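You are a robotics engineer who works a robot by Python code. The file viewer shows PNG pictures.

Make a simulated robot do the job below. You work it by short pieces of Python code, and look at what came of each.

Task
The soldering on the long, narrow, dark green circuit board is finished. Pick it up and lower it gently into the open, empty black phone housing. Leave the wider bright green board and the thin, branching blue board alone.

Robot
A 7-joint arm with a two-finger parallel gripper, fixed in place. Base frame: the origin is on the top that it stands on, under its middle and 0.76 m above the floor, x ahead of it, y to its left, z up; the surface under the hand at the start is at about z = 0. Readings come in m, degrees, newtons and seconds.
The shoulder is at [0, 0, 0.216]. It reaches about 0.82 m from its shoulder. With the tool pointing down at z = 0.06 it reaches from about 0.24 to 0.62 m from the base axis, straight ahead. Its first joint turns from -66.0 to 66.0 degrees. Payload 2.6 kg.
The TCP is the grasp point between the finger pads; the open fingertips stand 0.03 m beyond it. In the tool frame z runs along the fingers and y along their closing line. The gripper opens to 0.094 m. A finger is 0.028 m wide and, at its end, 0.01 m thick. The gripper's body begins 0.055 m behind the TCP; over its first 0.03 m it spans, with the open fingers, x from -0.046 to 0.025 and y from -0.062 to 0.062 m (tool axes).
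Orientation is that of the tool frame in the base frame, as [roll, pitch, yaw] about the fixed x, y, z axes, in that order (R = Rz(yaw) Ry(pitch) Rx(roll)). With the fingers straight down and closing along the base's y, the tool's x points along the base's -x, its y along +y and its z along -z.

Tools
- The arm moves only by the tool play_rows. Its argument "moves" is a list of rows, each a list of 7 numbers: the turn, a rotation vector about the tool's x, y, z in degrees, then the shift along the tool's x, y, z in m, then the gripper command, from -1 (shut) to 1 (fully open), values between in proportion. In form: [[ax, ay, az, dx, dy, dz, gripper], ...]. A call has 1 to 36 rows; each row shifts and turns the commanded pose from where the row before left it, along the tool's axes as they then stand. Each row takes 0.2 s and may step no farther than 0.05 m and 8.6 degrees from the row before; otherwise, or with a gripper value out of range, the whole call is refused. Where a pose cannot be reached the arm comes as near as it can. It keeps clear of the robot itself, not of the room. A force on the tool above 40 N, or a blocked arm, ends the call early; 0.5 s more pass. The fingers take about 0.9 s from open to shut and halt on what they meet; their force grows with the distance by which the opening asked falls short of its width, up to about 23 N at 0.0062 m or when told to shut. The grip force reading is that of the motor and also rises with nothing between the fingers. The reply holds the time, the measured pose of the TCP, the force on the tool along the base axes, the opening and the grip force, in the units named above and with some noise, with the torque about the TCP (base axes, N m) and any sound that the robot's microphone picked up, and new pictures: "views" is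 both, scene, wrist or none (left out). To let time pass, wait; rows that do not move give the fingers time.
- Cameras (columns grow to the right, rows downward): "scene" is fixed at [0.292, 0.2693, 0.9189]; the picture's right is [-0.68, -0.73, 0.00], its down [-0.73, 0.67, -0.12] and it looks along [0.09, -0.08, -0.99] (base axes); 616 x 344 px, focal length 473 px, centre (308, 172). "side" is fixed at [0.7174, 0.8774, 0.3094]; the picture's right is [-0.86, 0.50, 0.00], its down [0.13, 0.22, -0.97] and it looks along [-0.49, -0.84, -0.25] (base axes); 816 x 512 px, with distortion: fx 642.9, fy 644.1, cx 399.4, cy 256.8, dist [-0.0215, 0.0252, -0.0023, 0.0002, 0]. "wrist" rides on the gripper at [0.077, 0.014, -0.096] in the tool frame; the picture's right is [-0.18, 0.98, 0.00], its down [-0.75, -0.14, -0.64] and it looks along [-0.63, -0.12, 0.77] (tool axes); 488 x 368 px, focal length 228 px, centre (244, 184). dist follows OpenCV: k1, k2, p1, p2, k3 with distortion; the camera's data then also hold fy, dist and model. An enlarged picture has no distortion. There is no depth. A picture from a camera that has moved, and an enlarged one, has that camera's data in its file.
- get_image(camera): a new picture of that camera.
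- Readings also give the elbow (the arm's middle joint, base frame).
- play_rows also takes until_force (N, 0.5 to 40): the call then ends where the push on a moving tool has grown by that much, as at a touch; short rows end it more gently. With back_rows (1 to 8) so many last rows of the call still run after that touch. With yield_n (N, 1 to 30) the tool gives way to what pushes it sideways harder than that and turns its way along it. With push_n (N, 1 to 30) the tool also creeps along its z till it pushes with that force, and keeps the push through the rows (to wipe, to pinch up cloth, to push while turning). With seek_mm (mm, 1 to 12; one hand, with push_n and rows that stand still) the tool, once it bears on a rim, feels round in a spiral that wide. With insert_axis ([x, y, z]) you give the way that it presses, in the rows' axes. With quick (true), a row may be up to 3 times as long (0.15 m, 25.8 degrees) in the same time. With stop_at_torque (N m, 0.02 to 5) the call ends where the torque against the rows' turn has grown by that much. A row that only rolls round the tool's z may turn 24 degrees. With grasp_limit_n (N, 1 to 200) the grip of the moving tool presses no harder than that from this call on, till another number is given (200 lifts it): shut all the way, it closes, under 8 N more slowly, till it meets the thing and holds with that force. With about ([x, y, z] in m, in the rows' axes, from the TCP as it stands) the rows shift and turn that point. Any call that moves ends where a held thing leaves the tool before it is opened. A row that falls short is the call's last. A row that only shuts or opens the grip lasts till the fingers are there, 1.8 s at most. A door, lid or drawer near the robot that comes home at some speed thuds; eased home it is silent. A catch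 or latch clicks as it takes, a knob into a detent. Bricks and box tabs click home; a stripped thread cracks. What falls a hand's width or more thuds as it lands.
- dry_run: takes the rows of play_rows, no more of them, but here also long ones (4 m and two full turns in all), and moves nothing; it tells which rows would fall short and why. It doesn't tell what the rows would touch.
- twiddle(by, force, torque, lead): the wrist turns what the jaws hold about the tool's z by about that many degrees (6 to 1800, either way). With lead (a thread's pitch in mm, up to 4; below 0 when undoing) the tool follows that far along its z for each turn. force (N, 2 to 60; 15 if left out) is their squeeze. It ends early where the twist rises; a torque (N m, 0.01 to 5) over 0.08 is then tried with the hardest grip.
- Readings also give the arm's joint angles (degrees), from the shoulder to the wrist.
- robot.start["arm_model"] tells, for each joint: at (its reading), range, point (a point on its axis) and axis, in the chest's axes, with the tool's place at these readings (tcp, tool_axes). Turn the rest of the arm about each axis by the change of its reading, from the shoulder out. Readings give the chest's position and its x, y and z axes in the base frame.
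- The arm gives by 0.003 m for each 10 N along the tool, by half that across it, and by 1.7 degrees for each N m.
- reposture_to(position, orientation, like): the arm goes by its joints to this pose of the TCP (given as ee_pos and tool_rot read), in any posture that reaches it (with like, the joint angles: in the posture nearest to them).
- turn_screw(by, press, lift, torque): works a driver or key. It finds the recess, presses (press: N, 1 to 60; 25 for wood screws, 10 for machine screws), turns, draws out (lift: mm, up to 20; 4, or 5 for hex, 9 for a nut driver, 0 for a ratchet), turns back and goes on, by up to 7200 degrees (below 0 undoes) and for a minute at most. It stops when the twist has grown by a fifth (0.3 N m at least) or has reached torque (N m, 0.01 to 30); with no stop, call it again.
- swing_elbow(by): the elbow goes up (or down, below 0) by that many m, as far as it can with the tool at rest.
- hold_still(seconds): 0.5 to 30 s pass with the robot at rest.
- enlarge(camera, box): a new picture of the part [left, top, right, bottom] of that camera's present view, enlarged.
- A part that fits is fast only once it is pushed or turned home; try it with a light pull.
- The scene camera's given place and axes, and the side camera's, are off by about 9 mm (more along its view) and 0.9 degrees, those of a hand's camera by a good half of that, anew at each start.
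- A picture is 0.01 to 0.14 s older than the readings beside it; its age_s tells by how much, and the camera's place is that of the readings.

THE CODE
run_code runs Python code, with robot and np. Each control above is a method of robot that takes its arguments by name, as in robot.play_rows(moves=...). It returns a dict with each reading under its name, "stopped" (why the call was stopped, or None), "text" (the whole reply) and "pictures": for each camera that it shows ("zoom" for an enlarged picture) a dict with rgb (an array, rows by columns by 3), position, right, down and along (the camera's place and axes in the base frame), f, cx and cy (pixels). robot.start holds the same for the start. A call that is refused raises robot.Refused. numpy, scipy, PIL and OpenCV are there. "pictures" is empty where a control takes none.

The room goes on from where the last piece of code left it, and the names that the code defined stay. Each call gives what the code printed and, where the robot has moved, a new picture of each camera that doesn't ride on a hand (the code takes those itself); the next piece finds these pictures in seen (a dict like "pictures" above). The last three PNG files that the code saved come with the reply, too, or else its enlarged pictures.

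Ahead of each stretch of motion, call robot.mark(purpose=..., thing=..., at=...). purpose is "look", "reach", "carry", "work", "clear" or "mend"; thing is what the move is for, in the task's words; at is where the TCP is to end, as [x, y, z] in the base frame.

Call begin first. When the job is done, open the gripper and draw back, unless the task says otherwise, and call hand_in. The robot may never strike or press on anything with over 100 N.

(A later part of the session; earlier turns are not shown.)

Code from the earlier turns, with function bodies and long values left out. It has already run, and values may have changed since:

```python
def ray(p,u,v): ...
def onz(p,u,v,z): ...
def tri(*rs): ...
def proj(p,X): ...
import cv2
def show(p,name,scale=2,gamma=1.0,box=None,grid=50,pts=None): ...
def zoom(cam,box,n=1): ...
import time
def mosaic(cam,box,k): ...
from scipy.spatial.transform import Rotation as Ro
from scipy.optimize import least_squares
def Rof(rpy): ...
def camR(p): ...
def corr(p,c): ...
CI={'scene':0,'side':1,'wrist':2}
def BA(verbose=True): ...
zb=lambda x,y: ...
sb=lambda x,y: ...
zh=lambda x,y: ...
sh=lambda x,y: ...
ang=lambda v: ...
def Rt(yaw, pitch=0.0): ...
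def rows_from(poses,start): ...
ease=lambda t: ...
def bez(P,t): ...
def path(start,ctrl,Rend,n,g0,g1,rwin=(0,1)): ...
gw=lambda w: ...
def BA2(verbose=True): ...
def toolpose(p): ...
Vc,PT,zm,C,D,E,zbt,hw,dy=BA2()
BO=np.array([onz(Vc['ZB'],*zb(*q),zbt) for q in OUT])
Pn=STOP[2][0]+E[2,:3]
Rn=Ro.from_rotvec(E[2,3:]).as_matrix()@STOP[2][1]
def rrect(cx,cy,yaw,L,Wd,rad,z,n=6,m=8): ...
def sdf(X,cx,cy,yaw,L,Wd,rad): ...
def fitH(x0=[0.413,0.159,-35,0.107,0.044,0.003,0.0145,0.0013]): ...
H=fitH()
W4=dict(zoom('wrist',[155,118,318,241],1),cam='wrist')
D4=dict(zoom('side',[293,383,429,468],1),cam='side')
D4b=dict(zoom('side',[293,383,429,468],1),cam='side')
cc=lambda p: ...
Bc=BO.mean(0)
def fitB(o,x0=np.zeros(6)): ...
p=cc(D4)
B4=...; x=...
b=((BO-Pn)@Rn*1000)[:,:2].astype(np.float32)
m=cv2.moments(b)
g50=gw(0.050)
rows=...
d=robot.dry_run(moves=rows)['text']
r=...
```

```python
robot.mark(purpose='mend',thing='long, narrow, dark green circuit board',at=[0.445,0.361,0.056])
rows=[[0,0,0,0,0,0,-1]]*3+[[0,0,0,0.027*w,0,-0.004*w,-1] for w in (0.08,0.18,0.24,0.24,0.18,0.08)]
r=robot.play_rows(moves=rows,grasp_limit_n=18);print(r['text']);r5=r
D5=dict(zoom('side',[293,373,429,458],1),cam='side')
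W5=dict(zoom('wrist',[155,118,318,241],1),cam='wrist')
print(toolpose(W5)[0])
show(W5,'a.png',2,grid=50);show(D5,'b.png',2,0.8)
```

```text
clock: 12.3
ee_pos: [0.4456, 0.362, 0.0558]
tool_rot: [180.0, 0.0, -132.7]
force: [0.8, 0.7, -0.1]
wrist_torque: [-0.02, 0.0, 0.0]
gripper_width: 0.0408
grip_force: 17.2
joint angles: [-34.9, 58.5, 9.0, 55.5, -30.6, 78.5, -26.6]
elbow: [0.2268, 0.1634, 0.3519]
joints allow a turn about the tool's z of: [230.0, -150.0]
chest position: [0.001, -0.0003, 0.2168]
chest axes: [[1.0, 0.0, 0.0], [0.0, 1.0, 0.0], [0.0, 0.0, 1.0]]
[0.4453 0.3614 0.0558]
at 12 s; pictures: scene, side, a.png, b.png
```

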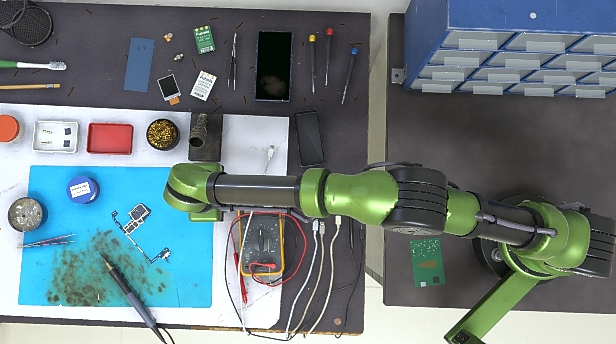

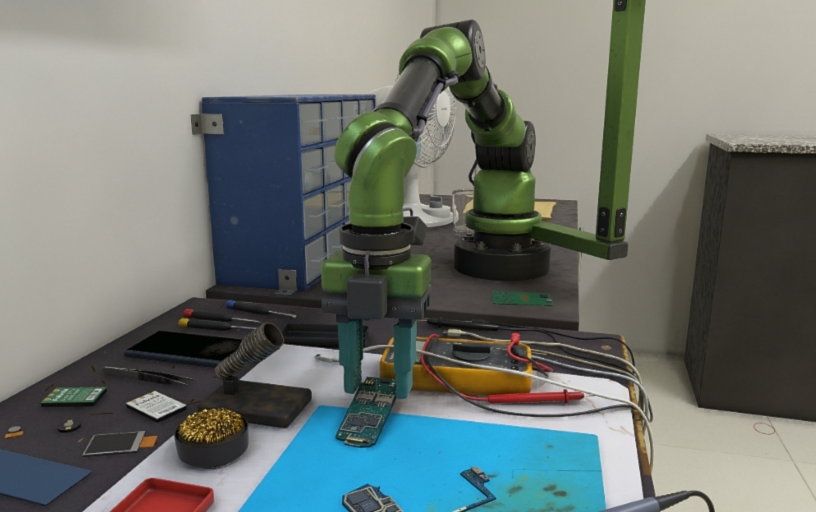

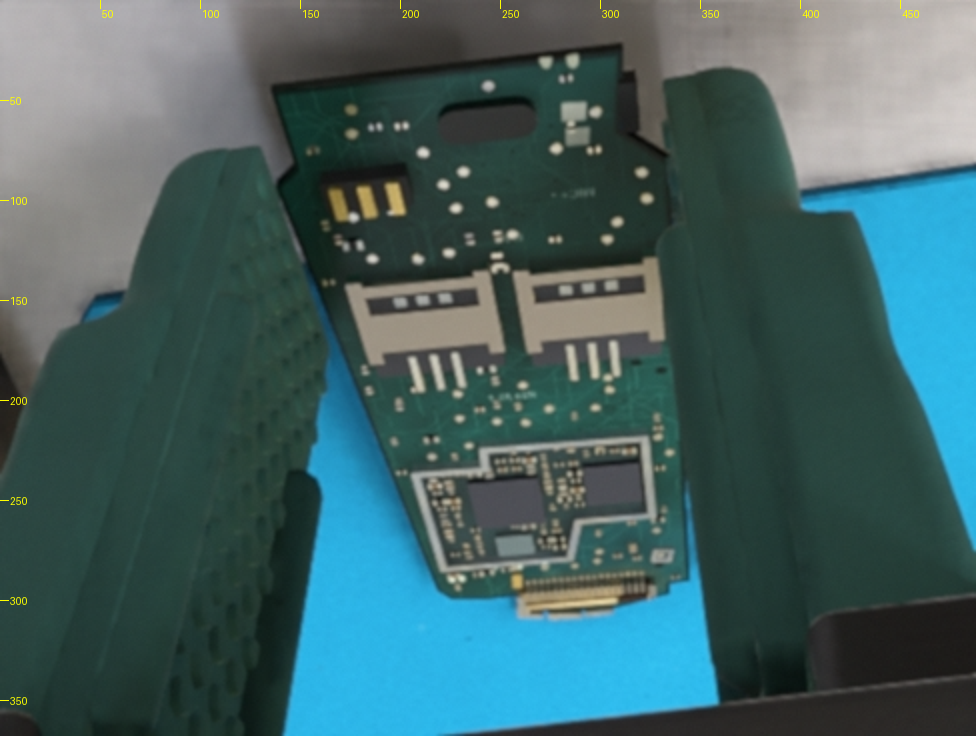

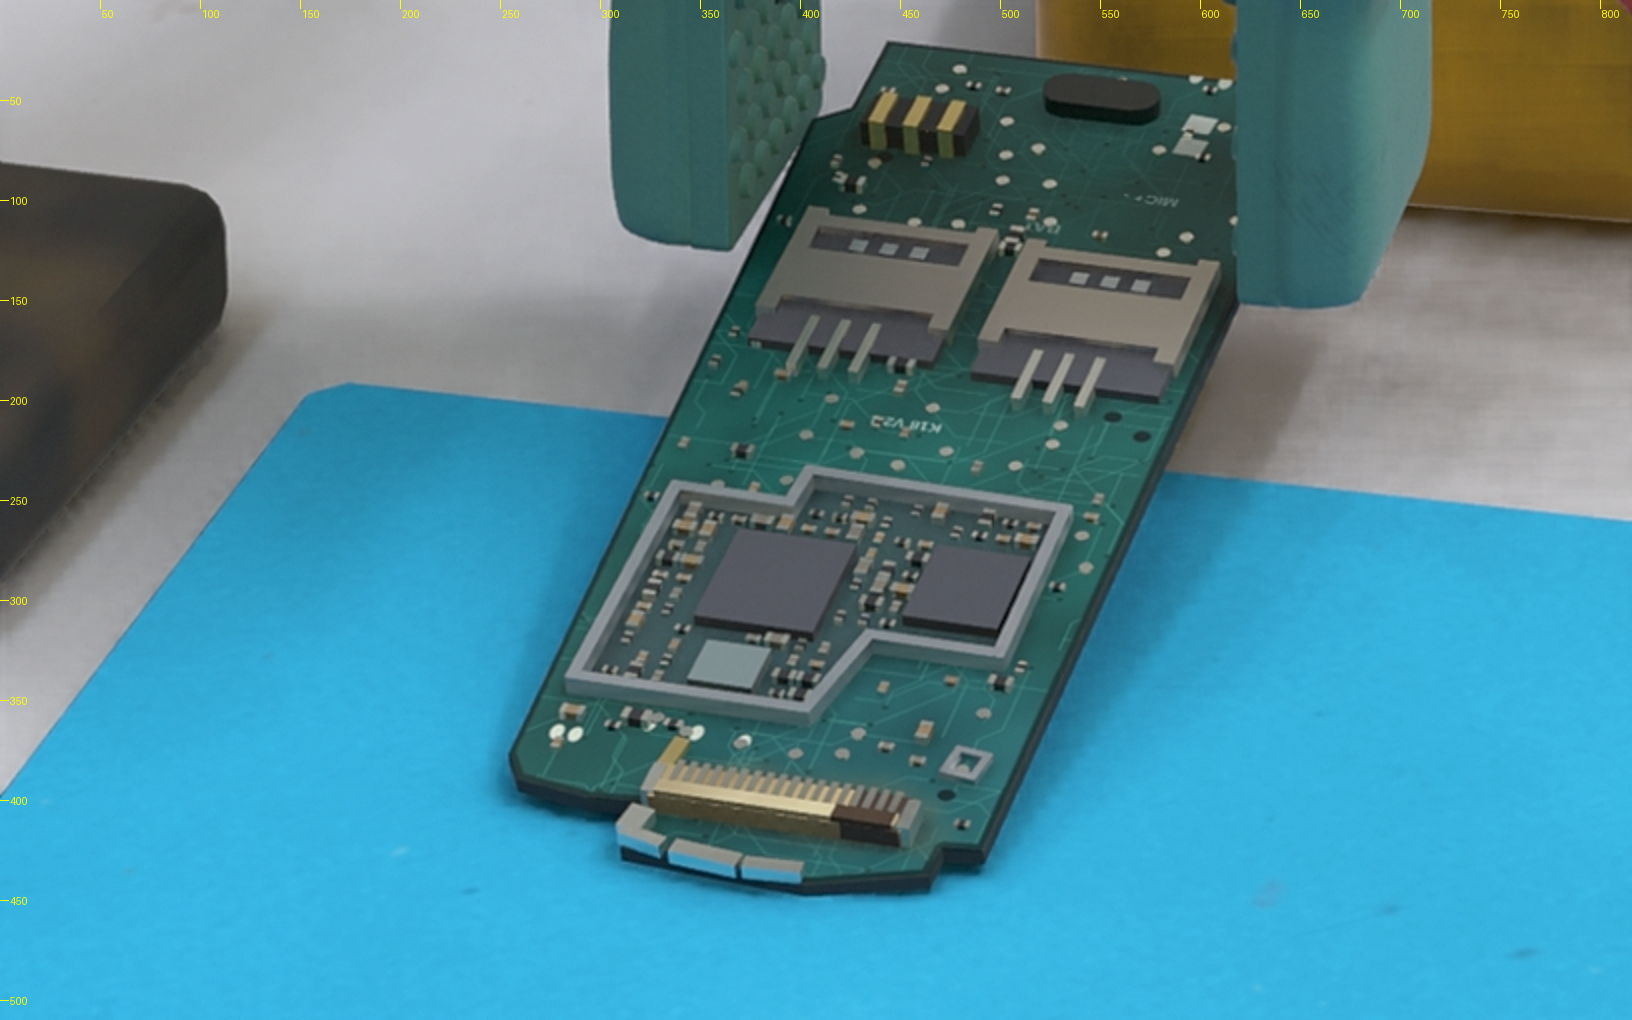

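```python
p=cc(D5)
x5,B5=fitB([(p,n,np.array(q)/2) for n,q in {'d0':(1112,416),'d1':(1142,436),'d2':(946,795),'d3':(959,69),'d6':(1086,567),'d7':(983,713),'d8':(806,434),'bend1':(887,42)}.items()])
print(x5[:3]*1000,np.degrees(x5[3:]));print((B5[:,2]-zbt).round(4))
P5,R5=toolpose(W5);pw=cc(W5)
xw,Bw=fitB([(pw,n,np.array(q)/2) for n,q in {'d0':(636,362),'d1':(661,370),'d3':(351,109),'d4':(641,172),'d5':(647,198),'d6':(669,453),'d8':(459,418)}.items()],x5)
print(xw[:3]*1000,np.degrees(xw[3:]))
print(np.c_[((B5-P5)@R5*1000),((Bw-P5)@R5*1000)].round(1))
COM0=Pn+Rn@[-0.0323,-0.0023,0.0288]
TB=lambda x,X:Bc+x[:3]+Ro.from_rotvec(x[3:]).apply(X-Bc)
print((TB(x5,COM0)-P5)@R5*1000,(TB(xw,COM0)-P5)@R5*1000)
for q,s in [((729,251),(-1,-1)),((1238,301),(-1,1))]:
    X=P5+R5@[s[0]*(0.013+hw),s[1]*(0.0204+dy),0.03];print(proj(p,X),np.array(q)/2)
print(robot.dry_run(moves=[[0,0,0,0,0,0.015,-1],[0,0,0,-0.046,0,0,0],[0,0,0,0,0,-0.02,0]])['text'])
```

```text
[ 0.2  0.1 -0.4  0.1  0.2 -0.1 -0.3 -0.3 -0.  -0.1  0.3  0.1 -0.6  0.
  0.6  0.2]
[-19.1932 -20.5972   8.5429] [-7.0084  6.7476 -0.5541]
[0.018  0.0163 0.016  0.0023 0.0018 0.0016 0.0008 0.0005 0.0005 0.001
 0.0015 0.0016 0.0155 0.0162 0.0163 0.0173 0.0179]
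[-0.   0.2 -0.2  0.1 -0.  -0.2  0.2 -0.1 -0.2  0.2  0.1 -0.4  0.1  0.2]
[-19.8142 -21.6506   8.1764] [-6.7725  7.1665 -0.7564]
[[ 19.7 -17.1  26.2  21.  -17.2  26.6]
 [  9.7 -17.7  28.   11.  -17.8  28.4]
 [  8.1 -20.5  28.3   9.3 -20.6  28.7]
 [-72.1 -21.4  42.3 -70.8 -21.7  42.9]
 [-74.8 -19.7  42.7 -73.5 -20.   43.3]
 [-76.1 -10.2  42.9 -74.8 -10.6  43.4]
 [-80.8 -10.4  43.7 -79.6 -10.8  44.3]
 [-83.   -1.9  44.1 -81.7  -2.3  44.6]
 [-82.9   4.2  44.1 -81.7   3.8  44.5]
 [-80.2  13.1  43.6 -79.1  12.7  43.9]
 [-77.2  13.5  43.  -76.1  13.1  43.4]
 [-77.2  16.4  43.  -76.   16.   43.3]
 [  3.8  21.   28.9   4.9  20.8  29. ]
 [  8.4  16.2  28.1   9.5  16.1  28.3]
 [  8.6  18.3  28.1   9.7  18.1  28.2]
 [ 14.7  18.6  27.   15.8  18.4  27.1]
 [ 18.2  17.7  26.4  19.3  17.6  26.5]]
[-31.6119  -0.8312  35.1251] [-30.4086  -1.0772  35.4948]
[366.3083 122.6536] [364.5 125.5]
[619.935  147.8845] [619.  150.5]
every row is in reach
at 12 s; pictures: scene, side
```

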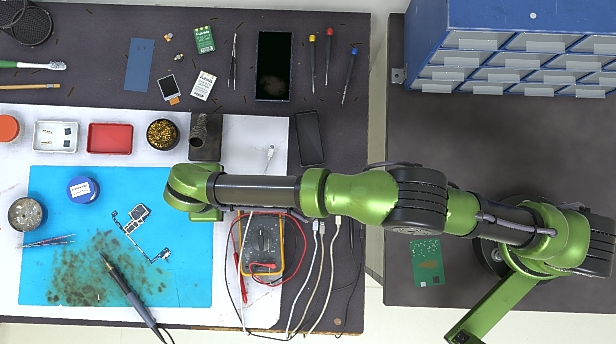

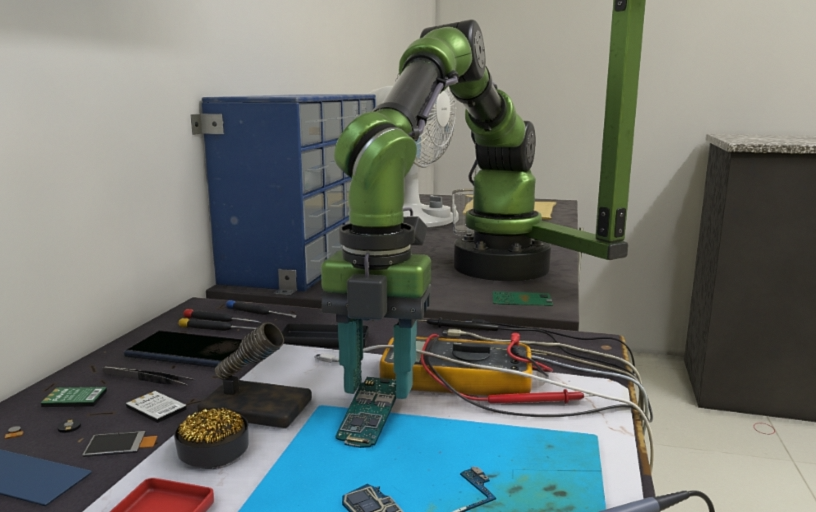

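```python
rows=[[0,0,0,0,0,d,-1] for d in (0.002,0.004,0.0045,0.003,0.0013)]+[[0,0,0,0,0,0,g50]]
rows+=[[0,0,0,-dx/1000,dy_/1000,d/1000,g50] for dx,dy_,d in [(1.4,0,-2.5),(8,-0.1,-1.5),(12.5,-0.15,0),(12.5,-0.15,0),(8,-0.1,1.2),(2,0,1.2)]]
robot.mark(purpose='mend',thing='long, narrow, dark green circuit board',at=[0.4757,0.3937,0.042])
r=robot.play_rows(moves=rows,grasp_limit_n=9);print(r['text']);r6=r
W6=mosaic('wrist',[160,20,310,230],6)
D6=dict(zoom('side',[293,383,429,468],1),cam='side')
print(toolpose(W6)[0])
show(W6,'a.png',1,grid=100);show(D6,'b.png',2,0.8)
```

```text
clock: 15.5
ee_pos: [0.4737, 0.3939, 0.0421]
tool_rot: [180.0, -0.1, -132.7]
force: [0.5, 0.4, -0.5]
wrist_torque: [-0.01, 0.0, 0.03]
gripper_width: 0.0497
grip_force: 0.2
joint angles: [-38.3, 75.3, 6.3, 24.8, -35.3, 96.1, -35.5]
elbow: [0.2396, 0.1918, 0.2684]
joints allow a turn about the tool's z of: [210.0, -140.0]
chest position: [0.001, -0.0003, 0.2168]
chest axes: [[1.0, 0.0, 0.0], [0.0, 1.0, 0.0], [0.0, 0.0, 1.0]]
[0.4743 0.3943 0.0426]
at 15 s; pictures: scene, side, a.png, b.png
```

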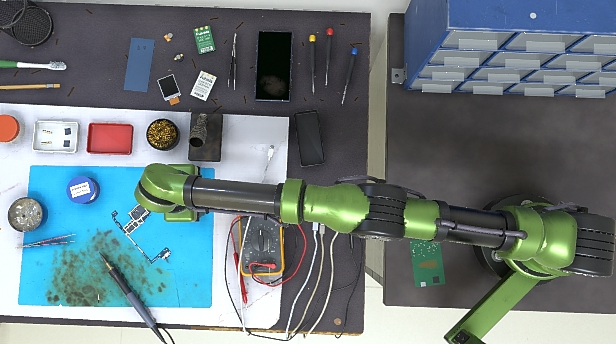

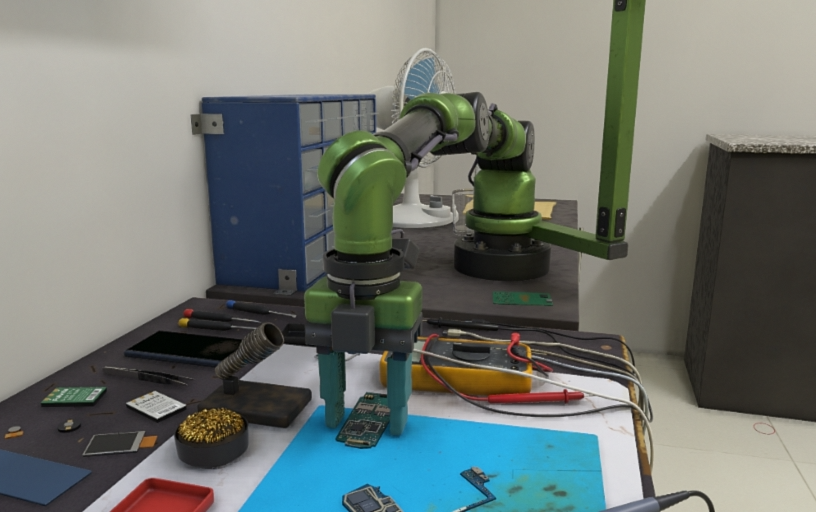

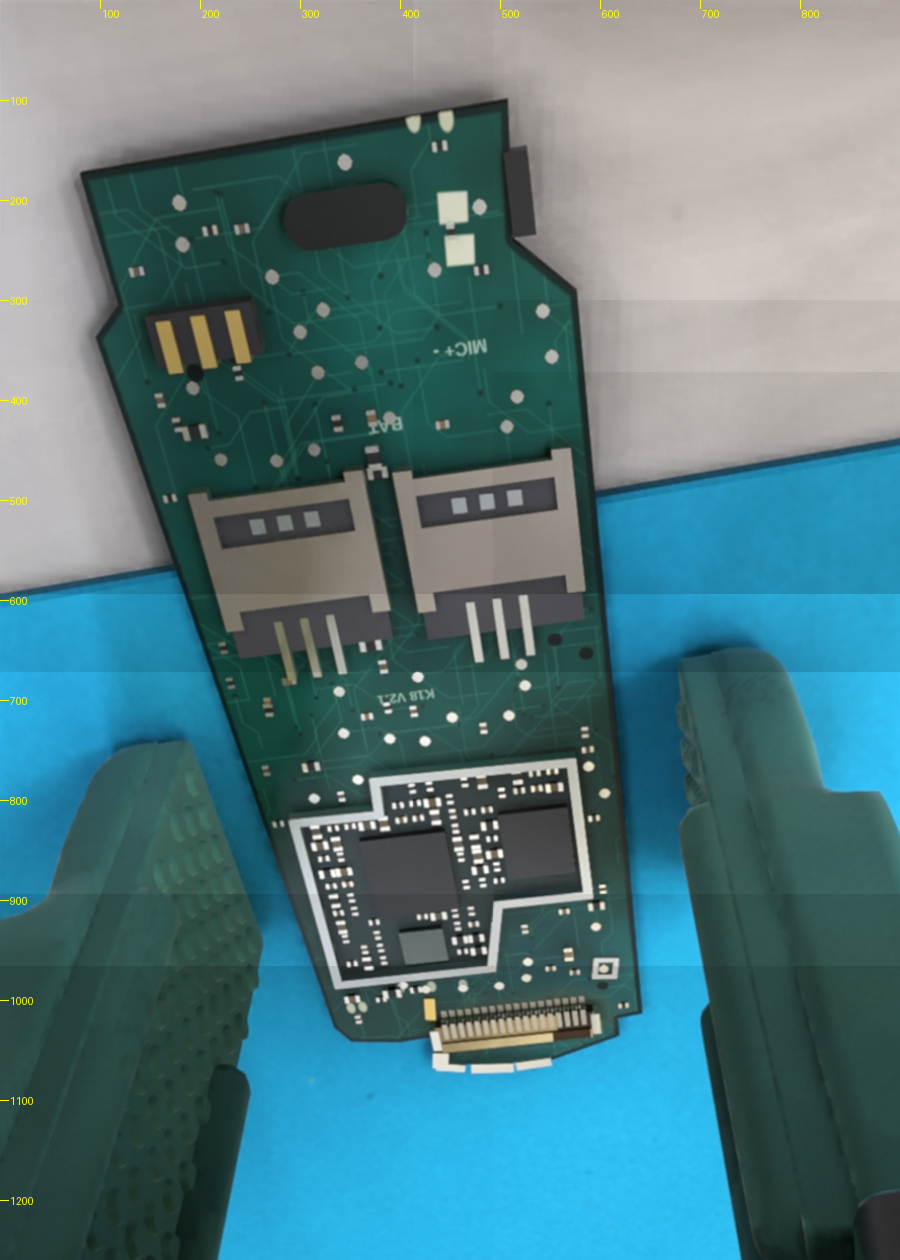

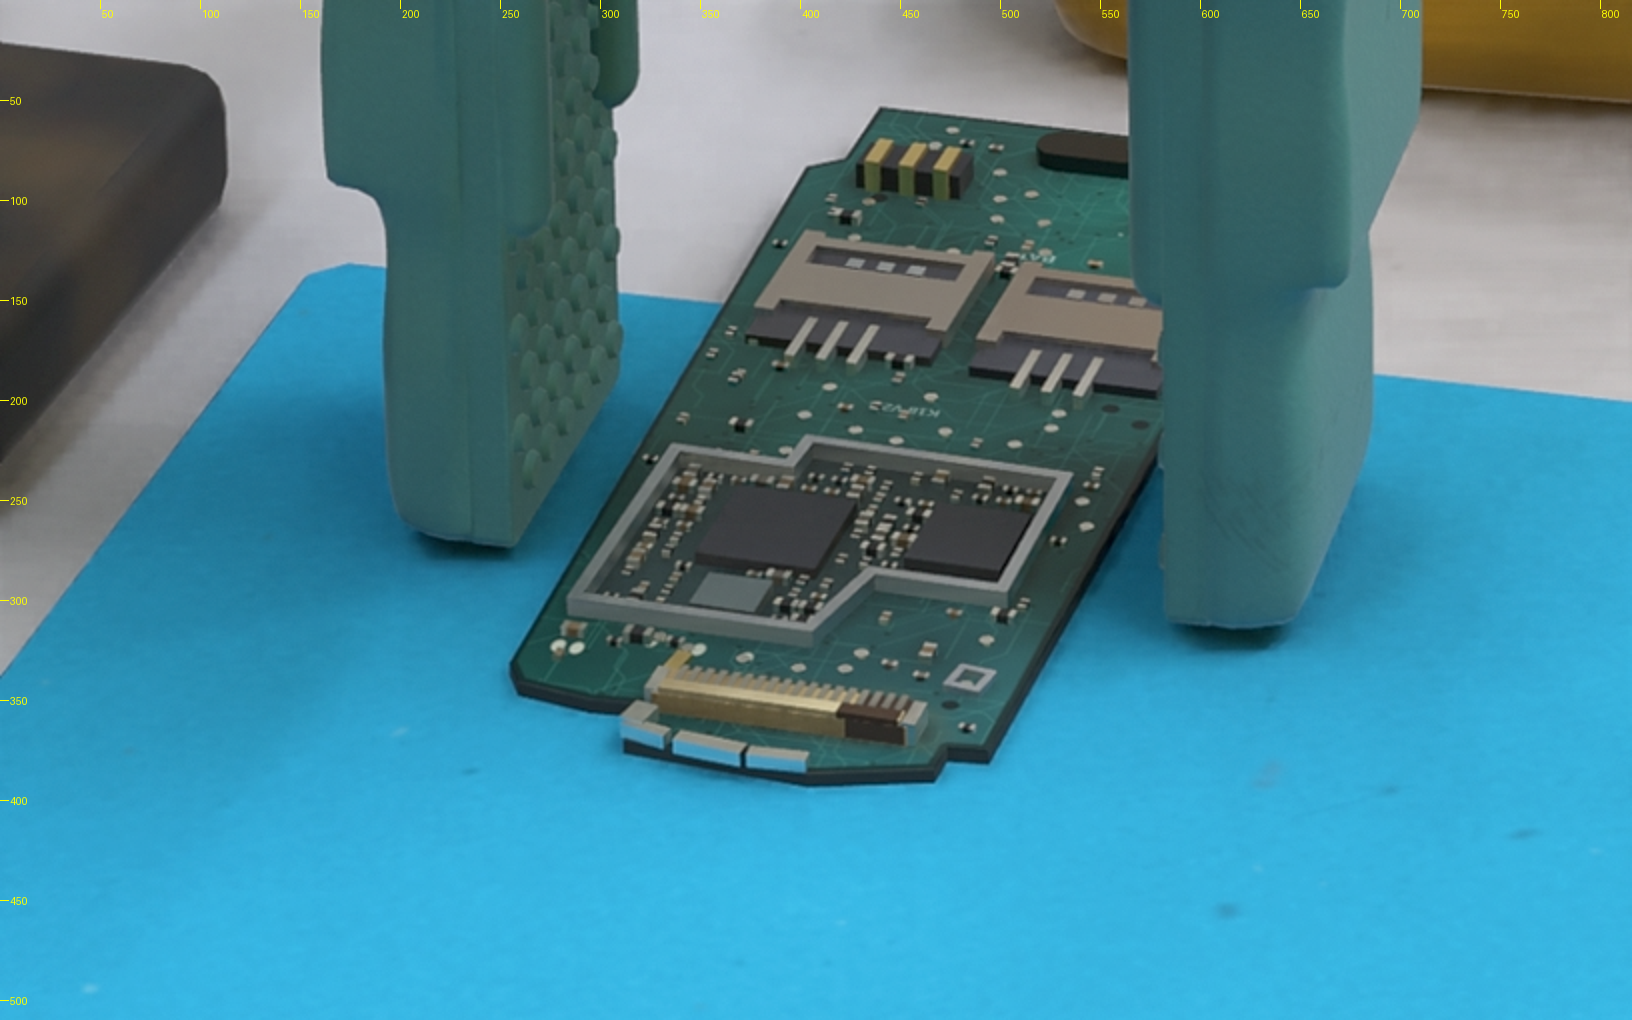

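```python
P6,R6=toolpose(W6);pw=cc(W6)
xw,Bw=fitB([(pw,n,np.array(q)) for n,q in {'d0':(555,640),'d1':(586,653),'d2':(602,986),'d3':(179,203),'d4':(543,311),'d5':(552,357),'d6':(604,793),'d7':(596,927),'d8':(343,733)}.items()],x5)
print(xw[:3]*1000,np.degrees(xw[3:]))
p=cc(D6)
x6,B6=fitB([(p,n,np.array(q)/2) for n,q in {'d0':(1111,409),'d1':(1140,425),'d2':(950,705),'d3':(952,130),'d6':(1086,526),'d7':(986,640),'d8':(804,414),'bend1':(881,107)}.items()])
print(x6[:3]*1000,np.degrees(x6[3:]))
print(np.c_[((B6-P6)@R6*1000),((Bw-P6)@R6*1000)].round(1))
print('COM',(TB(x6,COM0)-P6)@R6*1000,(TB(xw,COM0)-P6)@R6*1000)
zz=Bw[:,2].mean()
tl=lambda q,h=0:((onz(pw,*q,zz+h)-P6)@R6*1000)[:2]
def poly(qs,h=0):
    m=cv2.moments(np.array([tl(q,h) for q in qs],np.float32));return np.array([m['m00'],m['m10']/m['m00'],m['m01']/m['m00']])
OW=[(81,174),(119,305),(97,338),(335,1027),(351,1041),(432,1038),(435,1069),(495,1071),(551,1064),(618,1035),(618,1018),(641,1013),(576,290),(512,240),(507,101)]
print(np.array([tl(q) for q in OW]).round(1).tolist())
print('plate',poly(OW))
print('sim',poly([(188,494),(365,470),(392,636),(240,658)],.0015),poly([(392,472),(571,449),(584,619),(427,640)],.0015))
print('shield',poly([(289,820),(372,808),(369,779),(576,758),(592,897),(502,908),(496,972),(335,990)],.0015))
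print('conn',poly([(430,1025),(600,1000),(602,1035),(437,1065)],.001),'bat',poly([(143,315),(252,297),(263,362),(160,378)],.002),'oval',poly([(285,195),(403,182),(405,238),(290,252)],.001))
for q in [(190,741),(262,942),(679,659)]: print(((onz(pw,*q,P6[2]-0.03)-P6)@R6*1000))
```

```text
[-0.2 -0.1 -0.3  0.5  0.5  0.1  0.2 -0.8 -0.2  0.1 -0.3  0.2  0.2 -0.
 -0.5 -0.7  0.7  0.7]
[-20.1057 -20.4951   0.5316] [-0.1428 -0.0842  0.2159]
[-0.2 -0.3 -0.2  0.   0.  -0.1  0.  -0.5  0.3  0.3  0.1  0.2 -0.2 -0.2
  0.2  0.6]
[-18.8466 -20.3075   0.6048] [-0.288  -0.3821  0.2968]
[[ 63.6 -18.9  30.4  64.6 -18.   30.5]
 [ 53.4 -19.3  30.4  54.4 -18.4  30.5]
 [ 51.7 -22.1  30.3  52.7 -21.2  30.5]
 [-29.7 -21.9  30.3 -28.7 -21.1  30.6]
 [-32.4 -20.1  30.4 -31.4 -19.4  30.6]
 [-33.6 -10.7  30.5 -32.5 -10.   30.7]
 [-38.4 -10.8  30.5 -37.4 -10.1  30.7]
 [-40.4  -2.3  30.5 -39.5  -1.6  30.7]
 [-40.3   3.8  30.6 -39.3   4.6  30.7]
 [-37.5  12.7  30.7 -36.5  13.4  30.8]
 [-34.4  13.   30.7 -33.4  13.8  30.8]
 [-34.3  16.   30.7 -33.3  16.7  30.8]
 [ 48.   19.4  30.7  48.9  20.3  30.6]
 [ 52.6  14.6  30.7  53.5  15.5  30.6]
 [ 52.8  16.7  30.7  53.8  17.5  30.6]
 [ 58.9  16.9  30.7  59.9  17.7  30.6]
 [ 62.5  16.   30.7  63.5  16.8  30.6]]
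COM [11.7022 -1.889  30.5408] [12.6961 -1.0836 30.6182]
[[64.2, -18.0], [54.4, -18.3], [52.3, -21.1], [-28.6, -20.8], [-31.2, -19.5], [-32.6, -9.4], [-37.8, -10.1], [-39.5, -2.7], [-39.6, 4.5], [-36.3, 13.5], [-33.5, 13.8], [-33.2, 16.7], [48.8, 20.2], [53.5, 15.5], [63.2, 16.7]]
plate [3874.8504   13.7027   -1.124 ]
sim [261.2558  29.9447  -9.3889] [262.9507  28.4795   9.3734]
shield [741.2044  -7.5198  -3.415 ]
conn [130.3613 -32.5403   0.9694] bat [ 47.4048  51.0484 -11.5293] oval [39.0627 57.684   2.393 ]
[ 13.3315 -25.5265  29.951 ]
[-13.6672 -25.7038  29.975 ]
[13.5709 25.615  30.025 ]
at 15 s; pictures: none, as the robot has not moved
```

```python
robot.mark(purpose='mend',thing='long, narrow, dark green circuit board',at=[0.4754,0.3937,0.0405])
r=robot.play_rows(moves=[[0,0,-0.3,-0.0003,-0.0011,0.0013,g50],[0,0,0,0,0,0.0008,g50],[0,0,0,0,0,0.0005,g50],[0,0,0,0,0,0,-1],[0,0,0,0,0,0,-1]],grasp_limit_n=7);print(r['text']);r7=r
W7=mosaic('wrist',[160,20,310,230],6)
print(toolpose(W7)[0])
show(W7,'a.png',1,grid=100)
```

```text
clock: 17.3
ee_pos: [0.4771, 0.3931, 0.0401]
tool_rot: [180.0, 0.0, -132.7]
force: [-1.1, 0.6, 1.1]
mean force: [0.47, 0.41, 1.44]
wrist_torque: [-0.02, 0.02, -0.02]
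gripper_width: 0.0391
grip_force: 5.4
joint angles: [-38.3, 76.0, 6.2, 23.5, -35.4, 96.6, -35.9]
elbow: [0.2437, 0.1899, 0.2639]
joints allow a turn about the tool's z of: [210.0, -140.0]
chest position: [0.001, -0.0003, 0.2168]
chest axes: [[1.0, 0.0, 0.0], [0.0, 1.0, 0.0], [0.0, 0.0, 1.0]]
[0.4769 0.3948 0.0416]
at 17 s; pictures: scene, side, a.png
```

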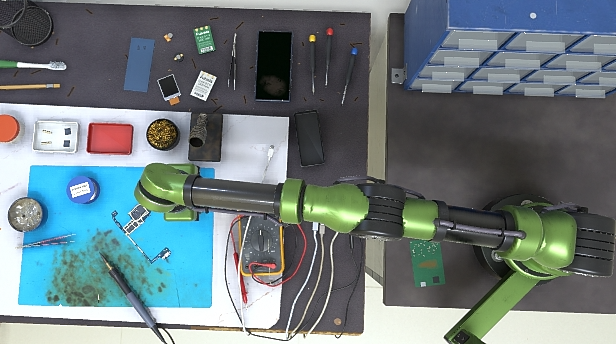

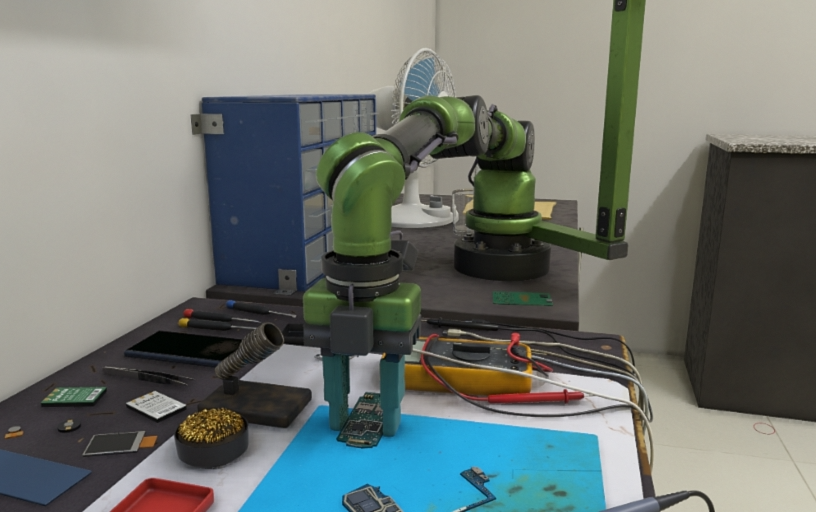

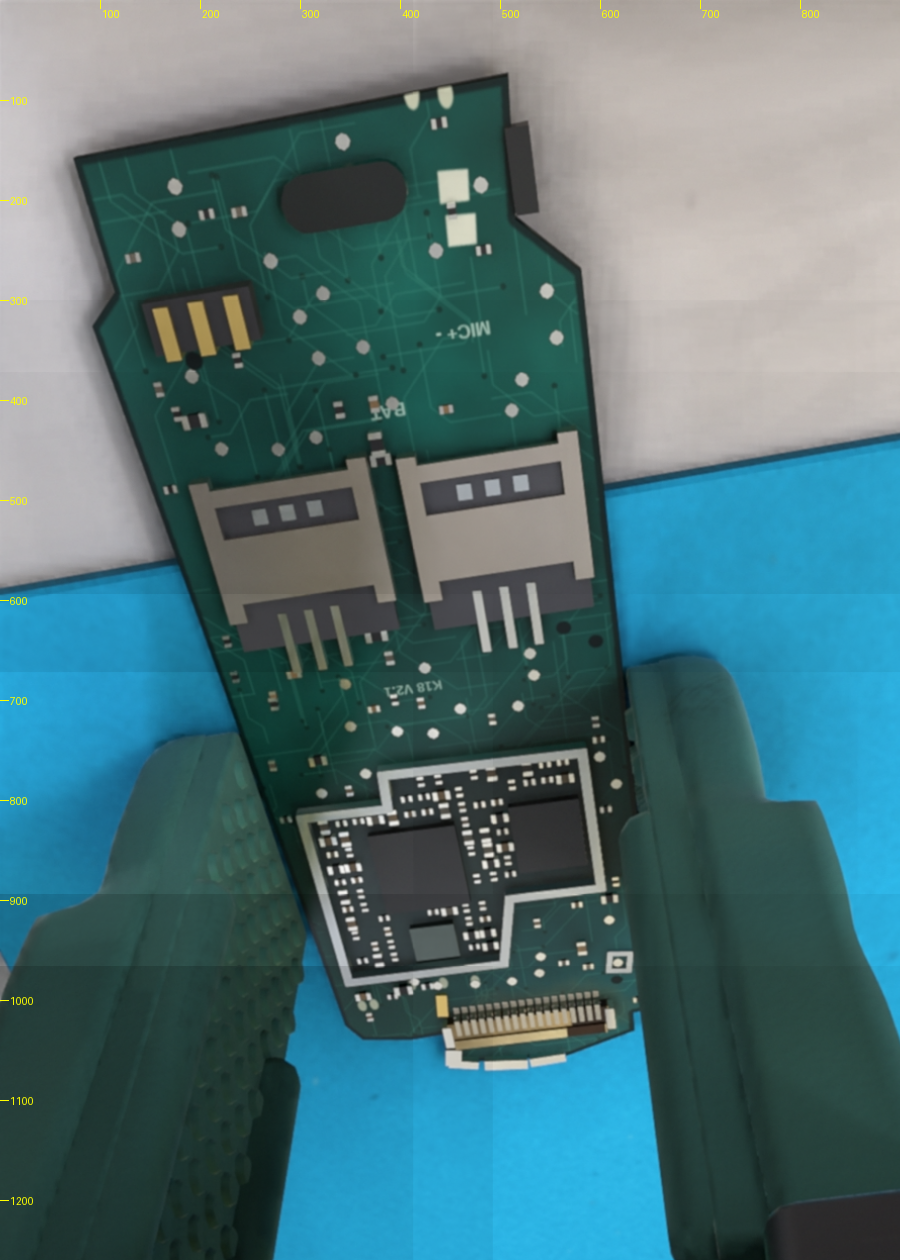

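```python
robot.mark(purpose='carry',thing='long, narrow, dark green circuit board',at=[0.424,0.152,0.045])
rows=[[0,0,0,0,0,0,-1]]*2+[[0,0,0,0.003*w,0,-0.012*w,-1] for w in (0.15,0.35,0.35,0.15)]
r=robot.play_rows(moves=rows,grasp_limit_n=18);print(r['text']);r8=r
W8=dict(zoom('wrist',[110,20,354,204],1),cam='wrist')
D8=dict(zoom('side',[293,373,429,458],1),cam='side')
time.sleep(1.5)
D8b=dict(zoom('side',[293,373,429,458],1),cam='side')
print('change',np.abs(D8b['rgb'].astype(float)-D8['rgb']).mean(), cv2.phaseCorrelate(D8['rgb'][280:400,250:500,1].astype(float),D8b['rgb'][280:400,250:500,1].astype(float)))
show(W8,'a.png',2,grid=50);show(D8b,'b.png',2,0.8)
```

```text
clock: 19.0
ee_pos: [0.4751, 0.3905, 0.0532]
tool_rot: [180.0, 0.0, -132.7]
force: [-0.3, -0.6, -0.1]
wrist_torque: [-0.01, 0.01, -0.01]
gripper_width: 0.0387
grip_force: 17.2
joint angles: [-38.0, 73.3, 6.3, 26.7, -35.2, 96.0, -35.6]
elbow: [0.2371, 0.1875, 0.2797]
joints allow a turn about the tool's z of: [210.0, -140.0]
chest position: [0.001, -0.0003, 0.2168]
chest axes: [[1.0, 0.0, 0.0], [0.0, 1.0, 0.0], [0.0, 0.0, 1.0]]
change 0.7997084454696911 ((0.0003666099045176452, -0.019376525470654826), 0.9814432089694828)
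at 19 s; pictures: scene, side, a.png, b.png
```

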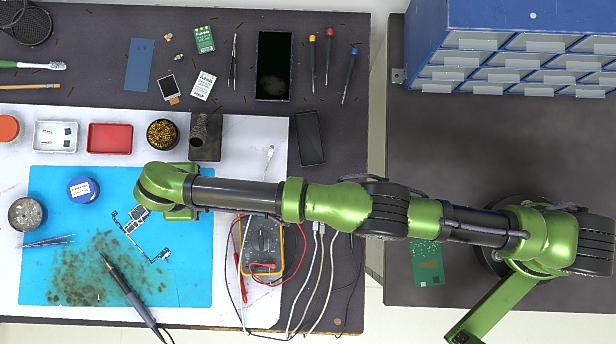

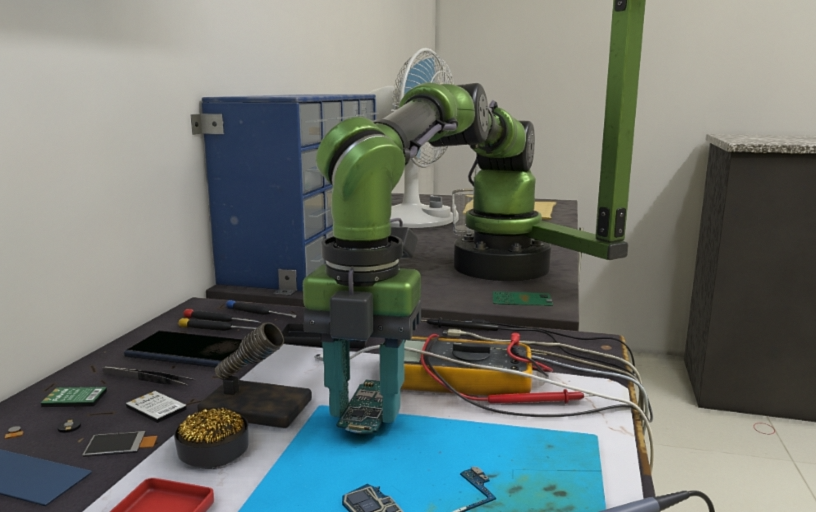

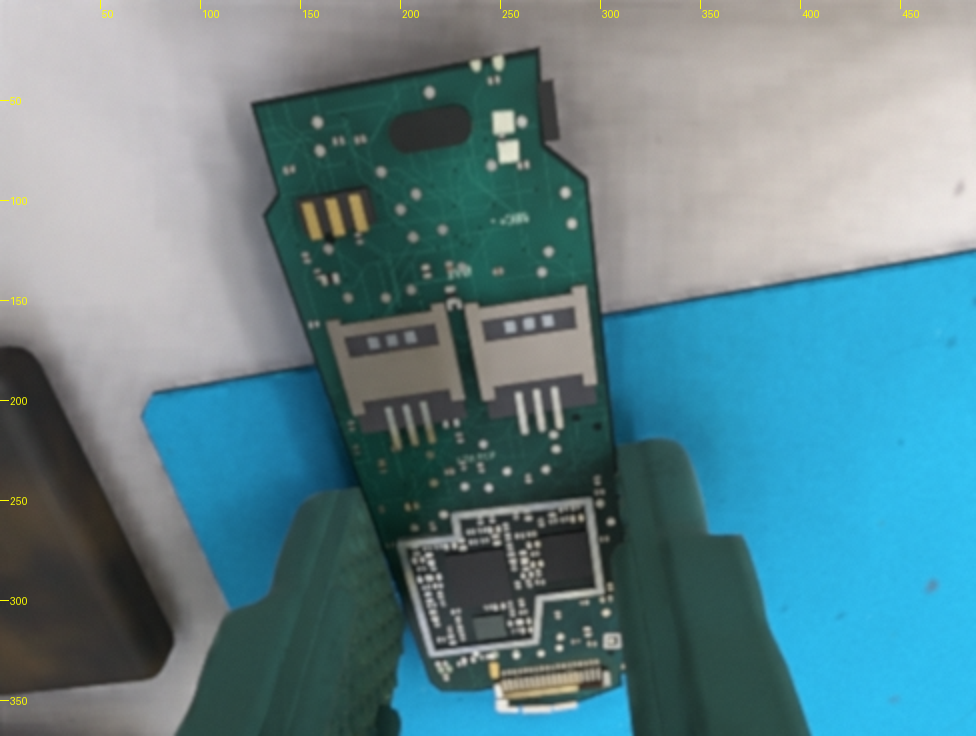

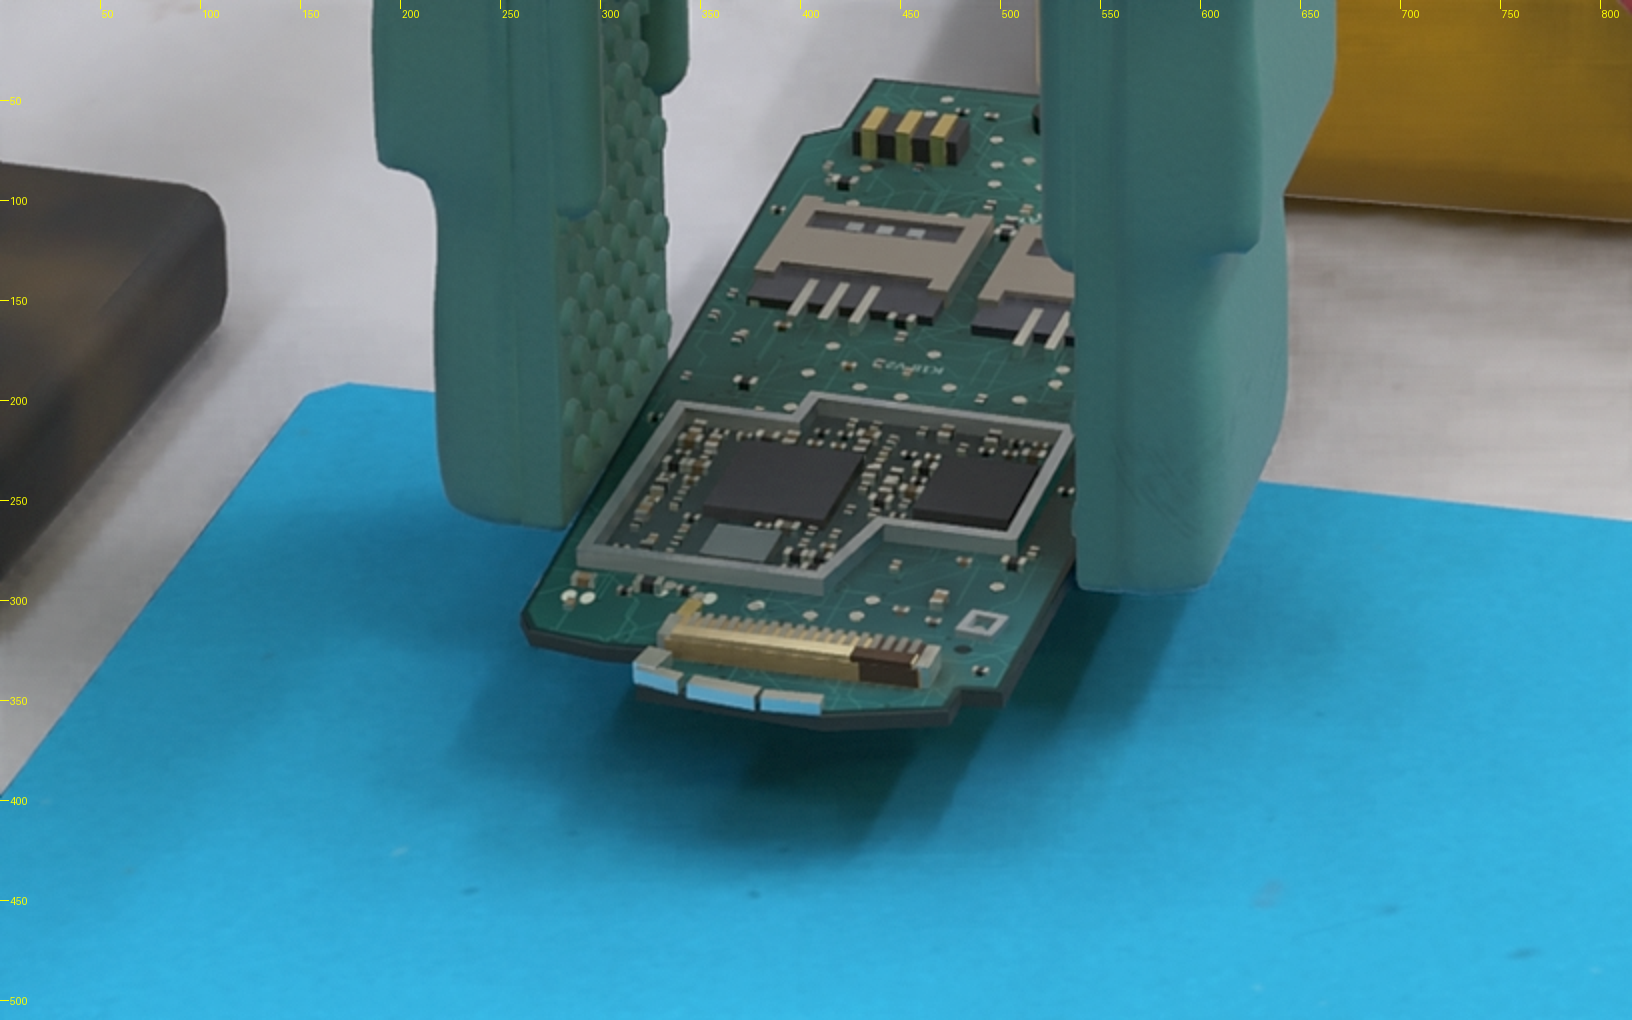

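```python
def intool(p):
    P,R=toolpose(p);q=cc(p)
    q['position']=R.T@(q['position']-P)
    for a in('right','down','along'):q[a]=R.T@q[a]
    return q
T6=intool(W6);zb6=0.0306
dots6=[(179,203),(183,244),(345,162),(480,207),(434,270),(272,277),(323,310),(300,332),(318,372),(362,362),(543,311),(552,357),(517,397),(507,427),(221,460),(277,461),(314,450),(555,640),(586,653),(521,664),(525,686),(418,677),(339,692),(452,717),(509,715),(343,733),(390,739),(425,741),(358,779),(314,798),(589,766),(604,793),(596,927),(528,962),(527,977),(499,986),(463,987)]
BM=np.array([onz(T6,*q,zb6) for q in dots6])-[0,0,zb6]
BOm=np.array([onz(T6,*q,zb6) for q in OW])-[0,0,zb6]
def prj(p,X):
    d=X-p['position'];z=d@p['along'];return np.stack([p['cx']+p['f']*(d@p['right'])/z,p['cy']+p['f']*(d@p['down'])/z],-1)
Tb=lambda x,X:x[:3]+Ro.from_rotvec(x[3:]).apply(X)
gray=lambda p:cv2.cvtColor(p['rgb'],cv2.COLOR_RGB2GRAY).astype(np.float32)
def track(p,x0,srch=(14,4)):
    t=intool(p);x=np.array(x0,float);I=gray(p)
    for S in srch:
        Hm,_=cv2.findHomography(np.array(dots6,float)-.5,prj(t,Tb(x,BM))-.5)
        Wp=cv2.warpPerspective(gray(W6),Hm,I.shape[::-1]);ob=[];h=14
        for X,q in zip(BM,prj(t,Tb(x,BM))):
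            a,b=int(q[0]),int(q[1])
            if min(a,b)<h+S or a+h+S>=I.shape[1] or b+h+S>=I.shape[0]:continue
            m=cv2.matchTemplate(I[b-h-S:b+h+S+1,a-h-S:a+h+S+1],Wp[b-h:b+h+1,a-h:a+h+1],cv2.TM_CCOEFF_NORMED)
            j,i=np.unravel_index(m.argmax(),m.shape)
            if m.max()<0.6 or min(i,j)==0 or max(i,j)==2*S:continue
            sp=lambda l,c,r:0.5*(l-r)/(l-2*c+r)
            ob.append((X,q+[i-S+sp(*m[j,i-1:i+2]),j-S+sp(*m[j-1:j+2,i])]))
        Xs=np.array([o[0] for o in ob]);qs=np.array([o[1] for o in ob])
        s=least_squares(lambda y:(prj(t,Tb(y,Xs))-qs).ravel(),x,x_scale=[1e-3]*3+[1e-2]*3,loss='soft_l1',f_scale=0.5);x=s.x
    print(len(ob),'pts, rms',s.fun.std().round(2),'pos mm',(x[:3]*1000).round(2),'rot',np.degrees(x[3:]).round(2));return x
x7=track(W7,[0,0.001,0.0286,0,0,-0.017])
W8=mosaic('wrist',[160,20,310,230],6);x8=track(W8,x7)
```

```text
2 pts, rms 0.0 pos mm [-1.61  2.18 29.84] rot [ 0.    0.33 -3.87]
4 pts, rms 0.68 pos mm [ 0.03  2.62 26.75] rot [ 5.77  4.45 -4.24]
at 19 s; pictures: 146_zoom.png, 147_zoom.png, 148_zoom.png
```

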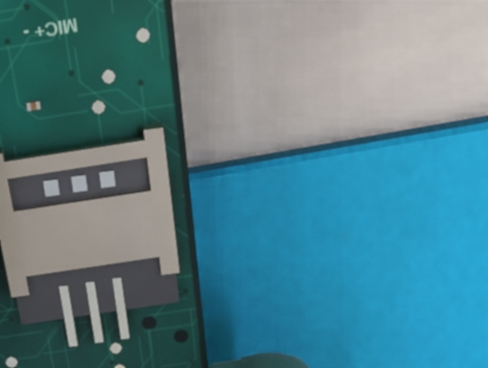

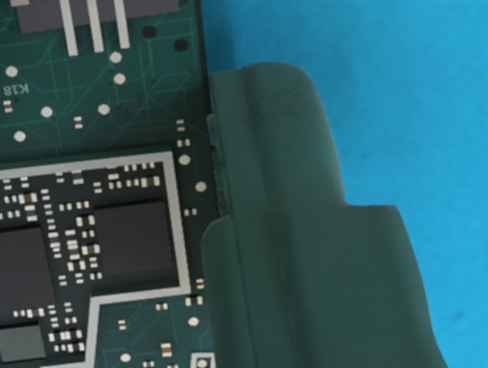

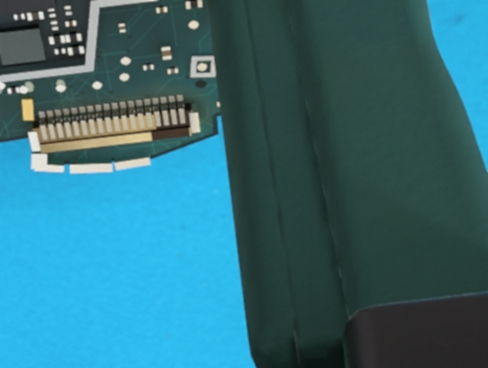

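```python
t=intool(W7);print(t['position'],T6['position'],t['cx'],t['cy'])
print(BM[:3],prj(t,Tb(np.array([0,0.001,0.0286,0,0,-0.017]),BM))[[0,10,17,32]])
idx=[0,10,17,32,25];qs=np.array([(175,187),(546,291),(563,628),(609,920),(350,727)])
s=least_squares(lambda y:(prj(t,Tb(y,BM[idx]))-qs).ravel(),[0,0,0.029,0,0,0],x_scale=[1e-3]*3+[1e-2]*3);print(s.x,s.fun)
x7=track(W7,s.x);x8=track(W8,x7)
show(W8,'a.png',1,grid=100,pts=prj(intool(W8),Tb(x8,np.r_[BM,BOm])))
```

```text
[ 0.0783  0.0183 -0.0962] [ 0.0783  0.0183 -0.0962] 504.0 984.0
[[ 0.0609 -0.0109 -0.    ]
 [ 0.0579 -0.0115 -0.    ]
 [ 0.0613  0.0032 -0.    ]] [[175.0061 210.6925]
 [545.3536 313.1325]
 [562.4025 645.7368]
 [608.1178 934.3822]]
[ 0.0015  0.0013  0.0293  0.0059 -0.0032 -0.0169] [-0.1092  0.4147  0.2664 -0.1514  0.2379 -0.2322 -0.0296  0.2695 -0.4093
 -0.3444]
37 pts, rms 0.08 pos mm [ 1.55  1.38 29.18] rot [-0.06  0.06 -0.96]
37 pts, rms 0.09 pos mm [ 1.72  1.41 29.19] rot [-0.08  0.05 -0.82]
at 19 s; pictures: a.png
```

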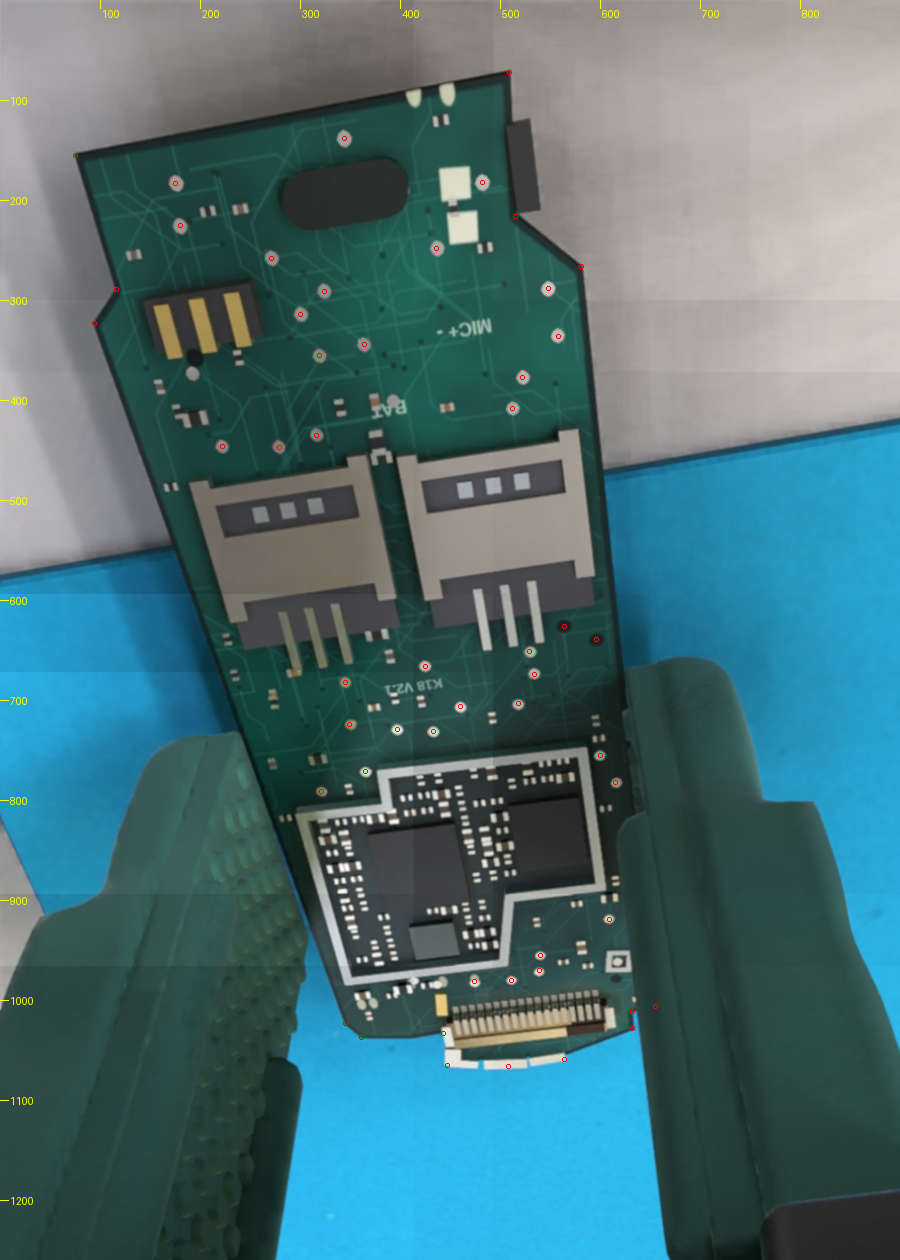

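```python
def hframe(H):
    a=np.radians(H[2]);return np.array([H[0],H[1],H[6]]),np.array([[np.cos(a),-np.sin(a),0],[np.sin(a),np.cos(a),0],[0,0,1]])
Ho,HR=hframe(H)
TILT=-12.0
Rp=Rt(H[2],TILT)
Bt=Tb(x8,BOm);Bh=(Bt@Rp.T)@HR
off=np.array([-H[3]/2+0.0025-Bh[:,0].min(),-(Bh[:,1].max()+Bh[:,1].min())/2,0.007-Bh[:,2].min()])
Pp=Ho+HR@off;print(Pp)
cmd=(np.array([0.4741,0.3913,0.0525]),Rt(47.35))
pp=path(cmd,[[0.466,0.383,0.135],[0.448,0.28,0.165],np.r_[Pp[:2],0.13],Pp],Rp,24,-1,-1,rwin=(0.12,0.92))
rows=rows_from(pp,cmd);print(np.abs(rows).max(0))
for q,Q,_ in pp[::2]: print(q.round(3),(q+Q@Bt[0]).round(3),(q+Q@Bt[4]).round(3))
d=robot.dry_run(moves=rows)['text'];print(d)
```

```text
[0.4199 0.1546 0.0631]
[0.6723 0.7697 6.3964 0.0119 0.0205 0.0108 1.    ]
[0.474 0.391 0.054] [0.442 0.331 0.025] [0.507 0.401 0.025]
[0.473 0.389 0.066] [0.441 0.329 0.037] [0.506 0.399 0.037]
[0.47  0.381 0.085] [0.435 0.322 0.056] [0.503 0.389 0.056]
[0.465 0.363 0.107] [0.424 0.309 0.076] [0.5   0.367 0.078]
[0.458 0.334 0.124] [0.41  0.288 0.093] [0.494 0.332 0.097]
[0.45  0.295 0.134] [0.394 0.26  0.101] [0.486 0.286 0.108]
[0.441 0.252 0.134] [0.38  0.23  0.098] [0.475 0.235 0.109]
[0.432 0.212 0.125] [0.369 0.204 0.087] [0.463 0.188 0.101]
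[0.426 0.181 0.109] [0.364 0.185 0.069] [0.452 0.152 0.086]
[0.422 0.163 0.091] [0.362 0.176 0.049] [0.444 0.131 0.068]
[0.42  0.156 0.074] [0.362 0.174 0.032] [0.439 0.122 0.052]
[0.42  0.155 0.064] [0.362 0.174 0.022] [0.439 0.12  0.042]
every row is in reach
at 19 s; pictures: scene, side
```

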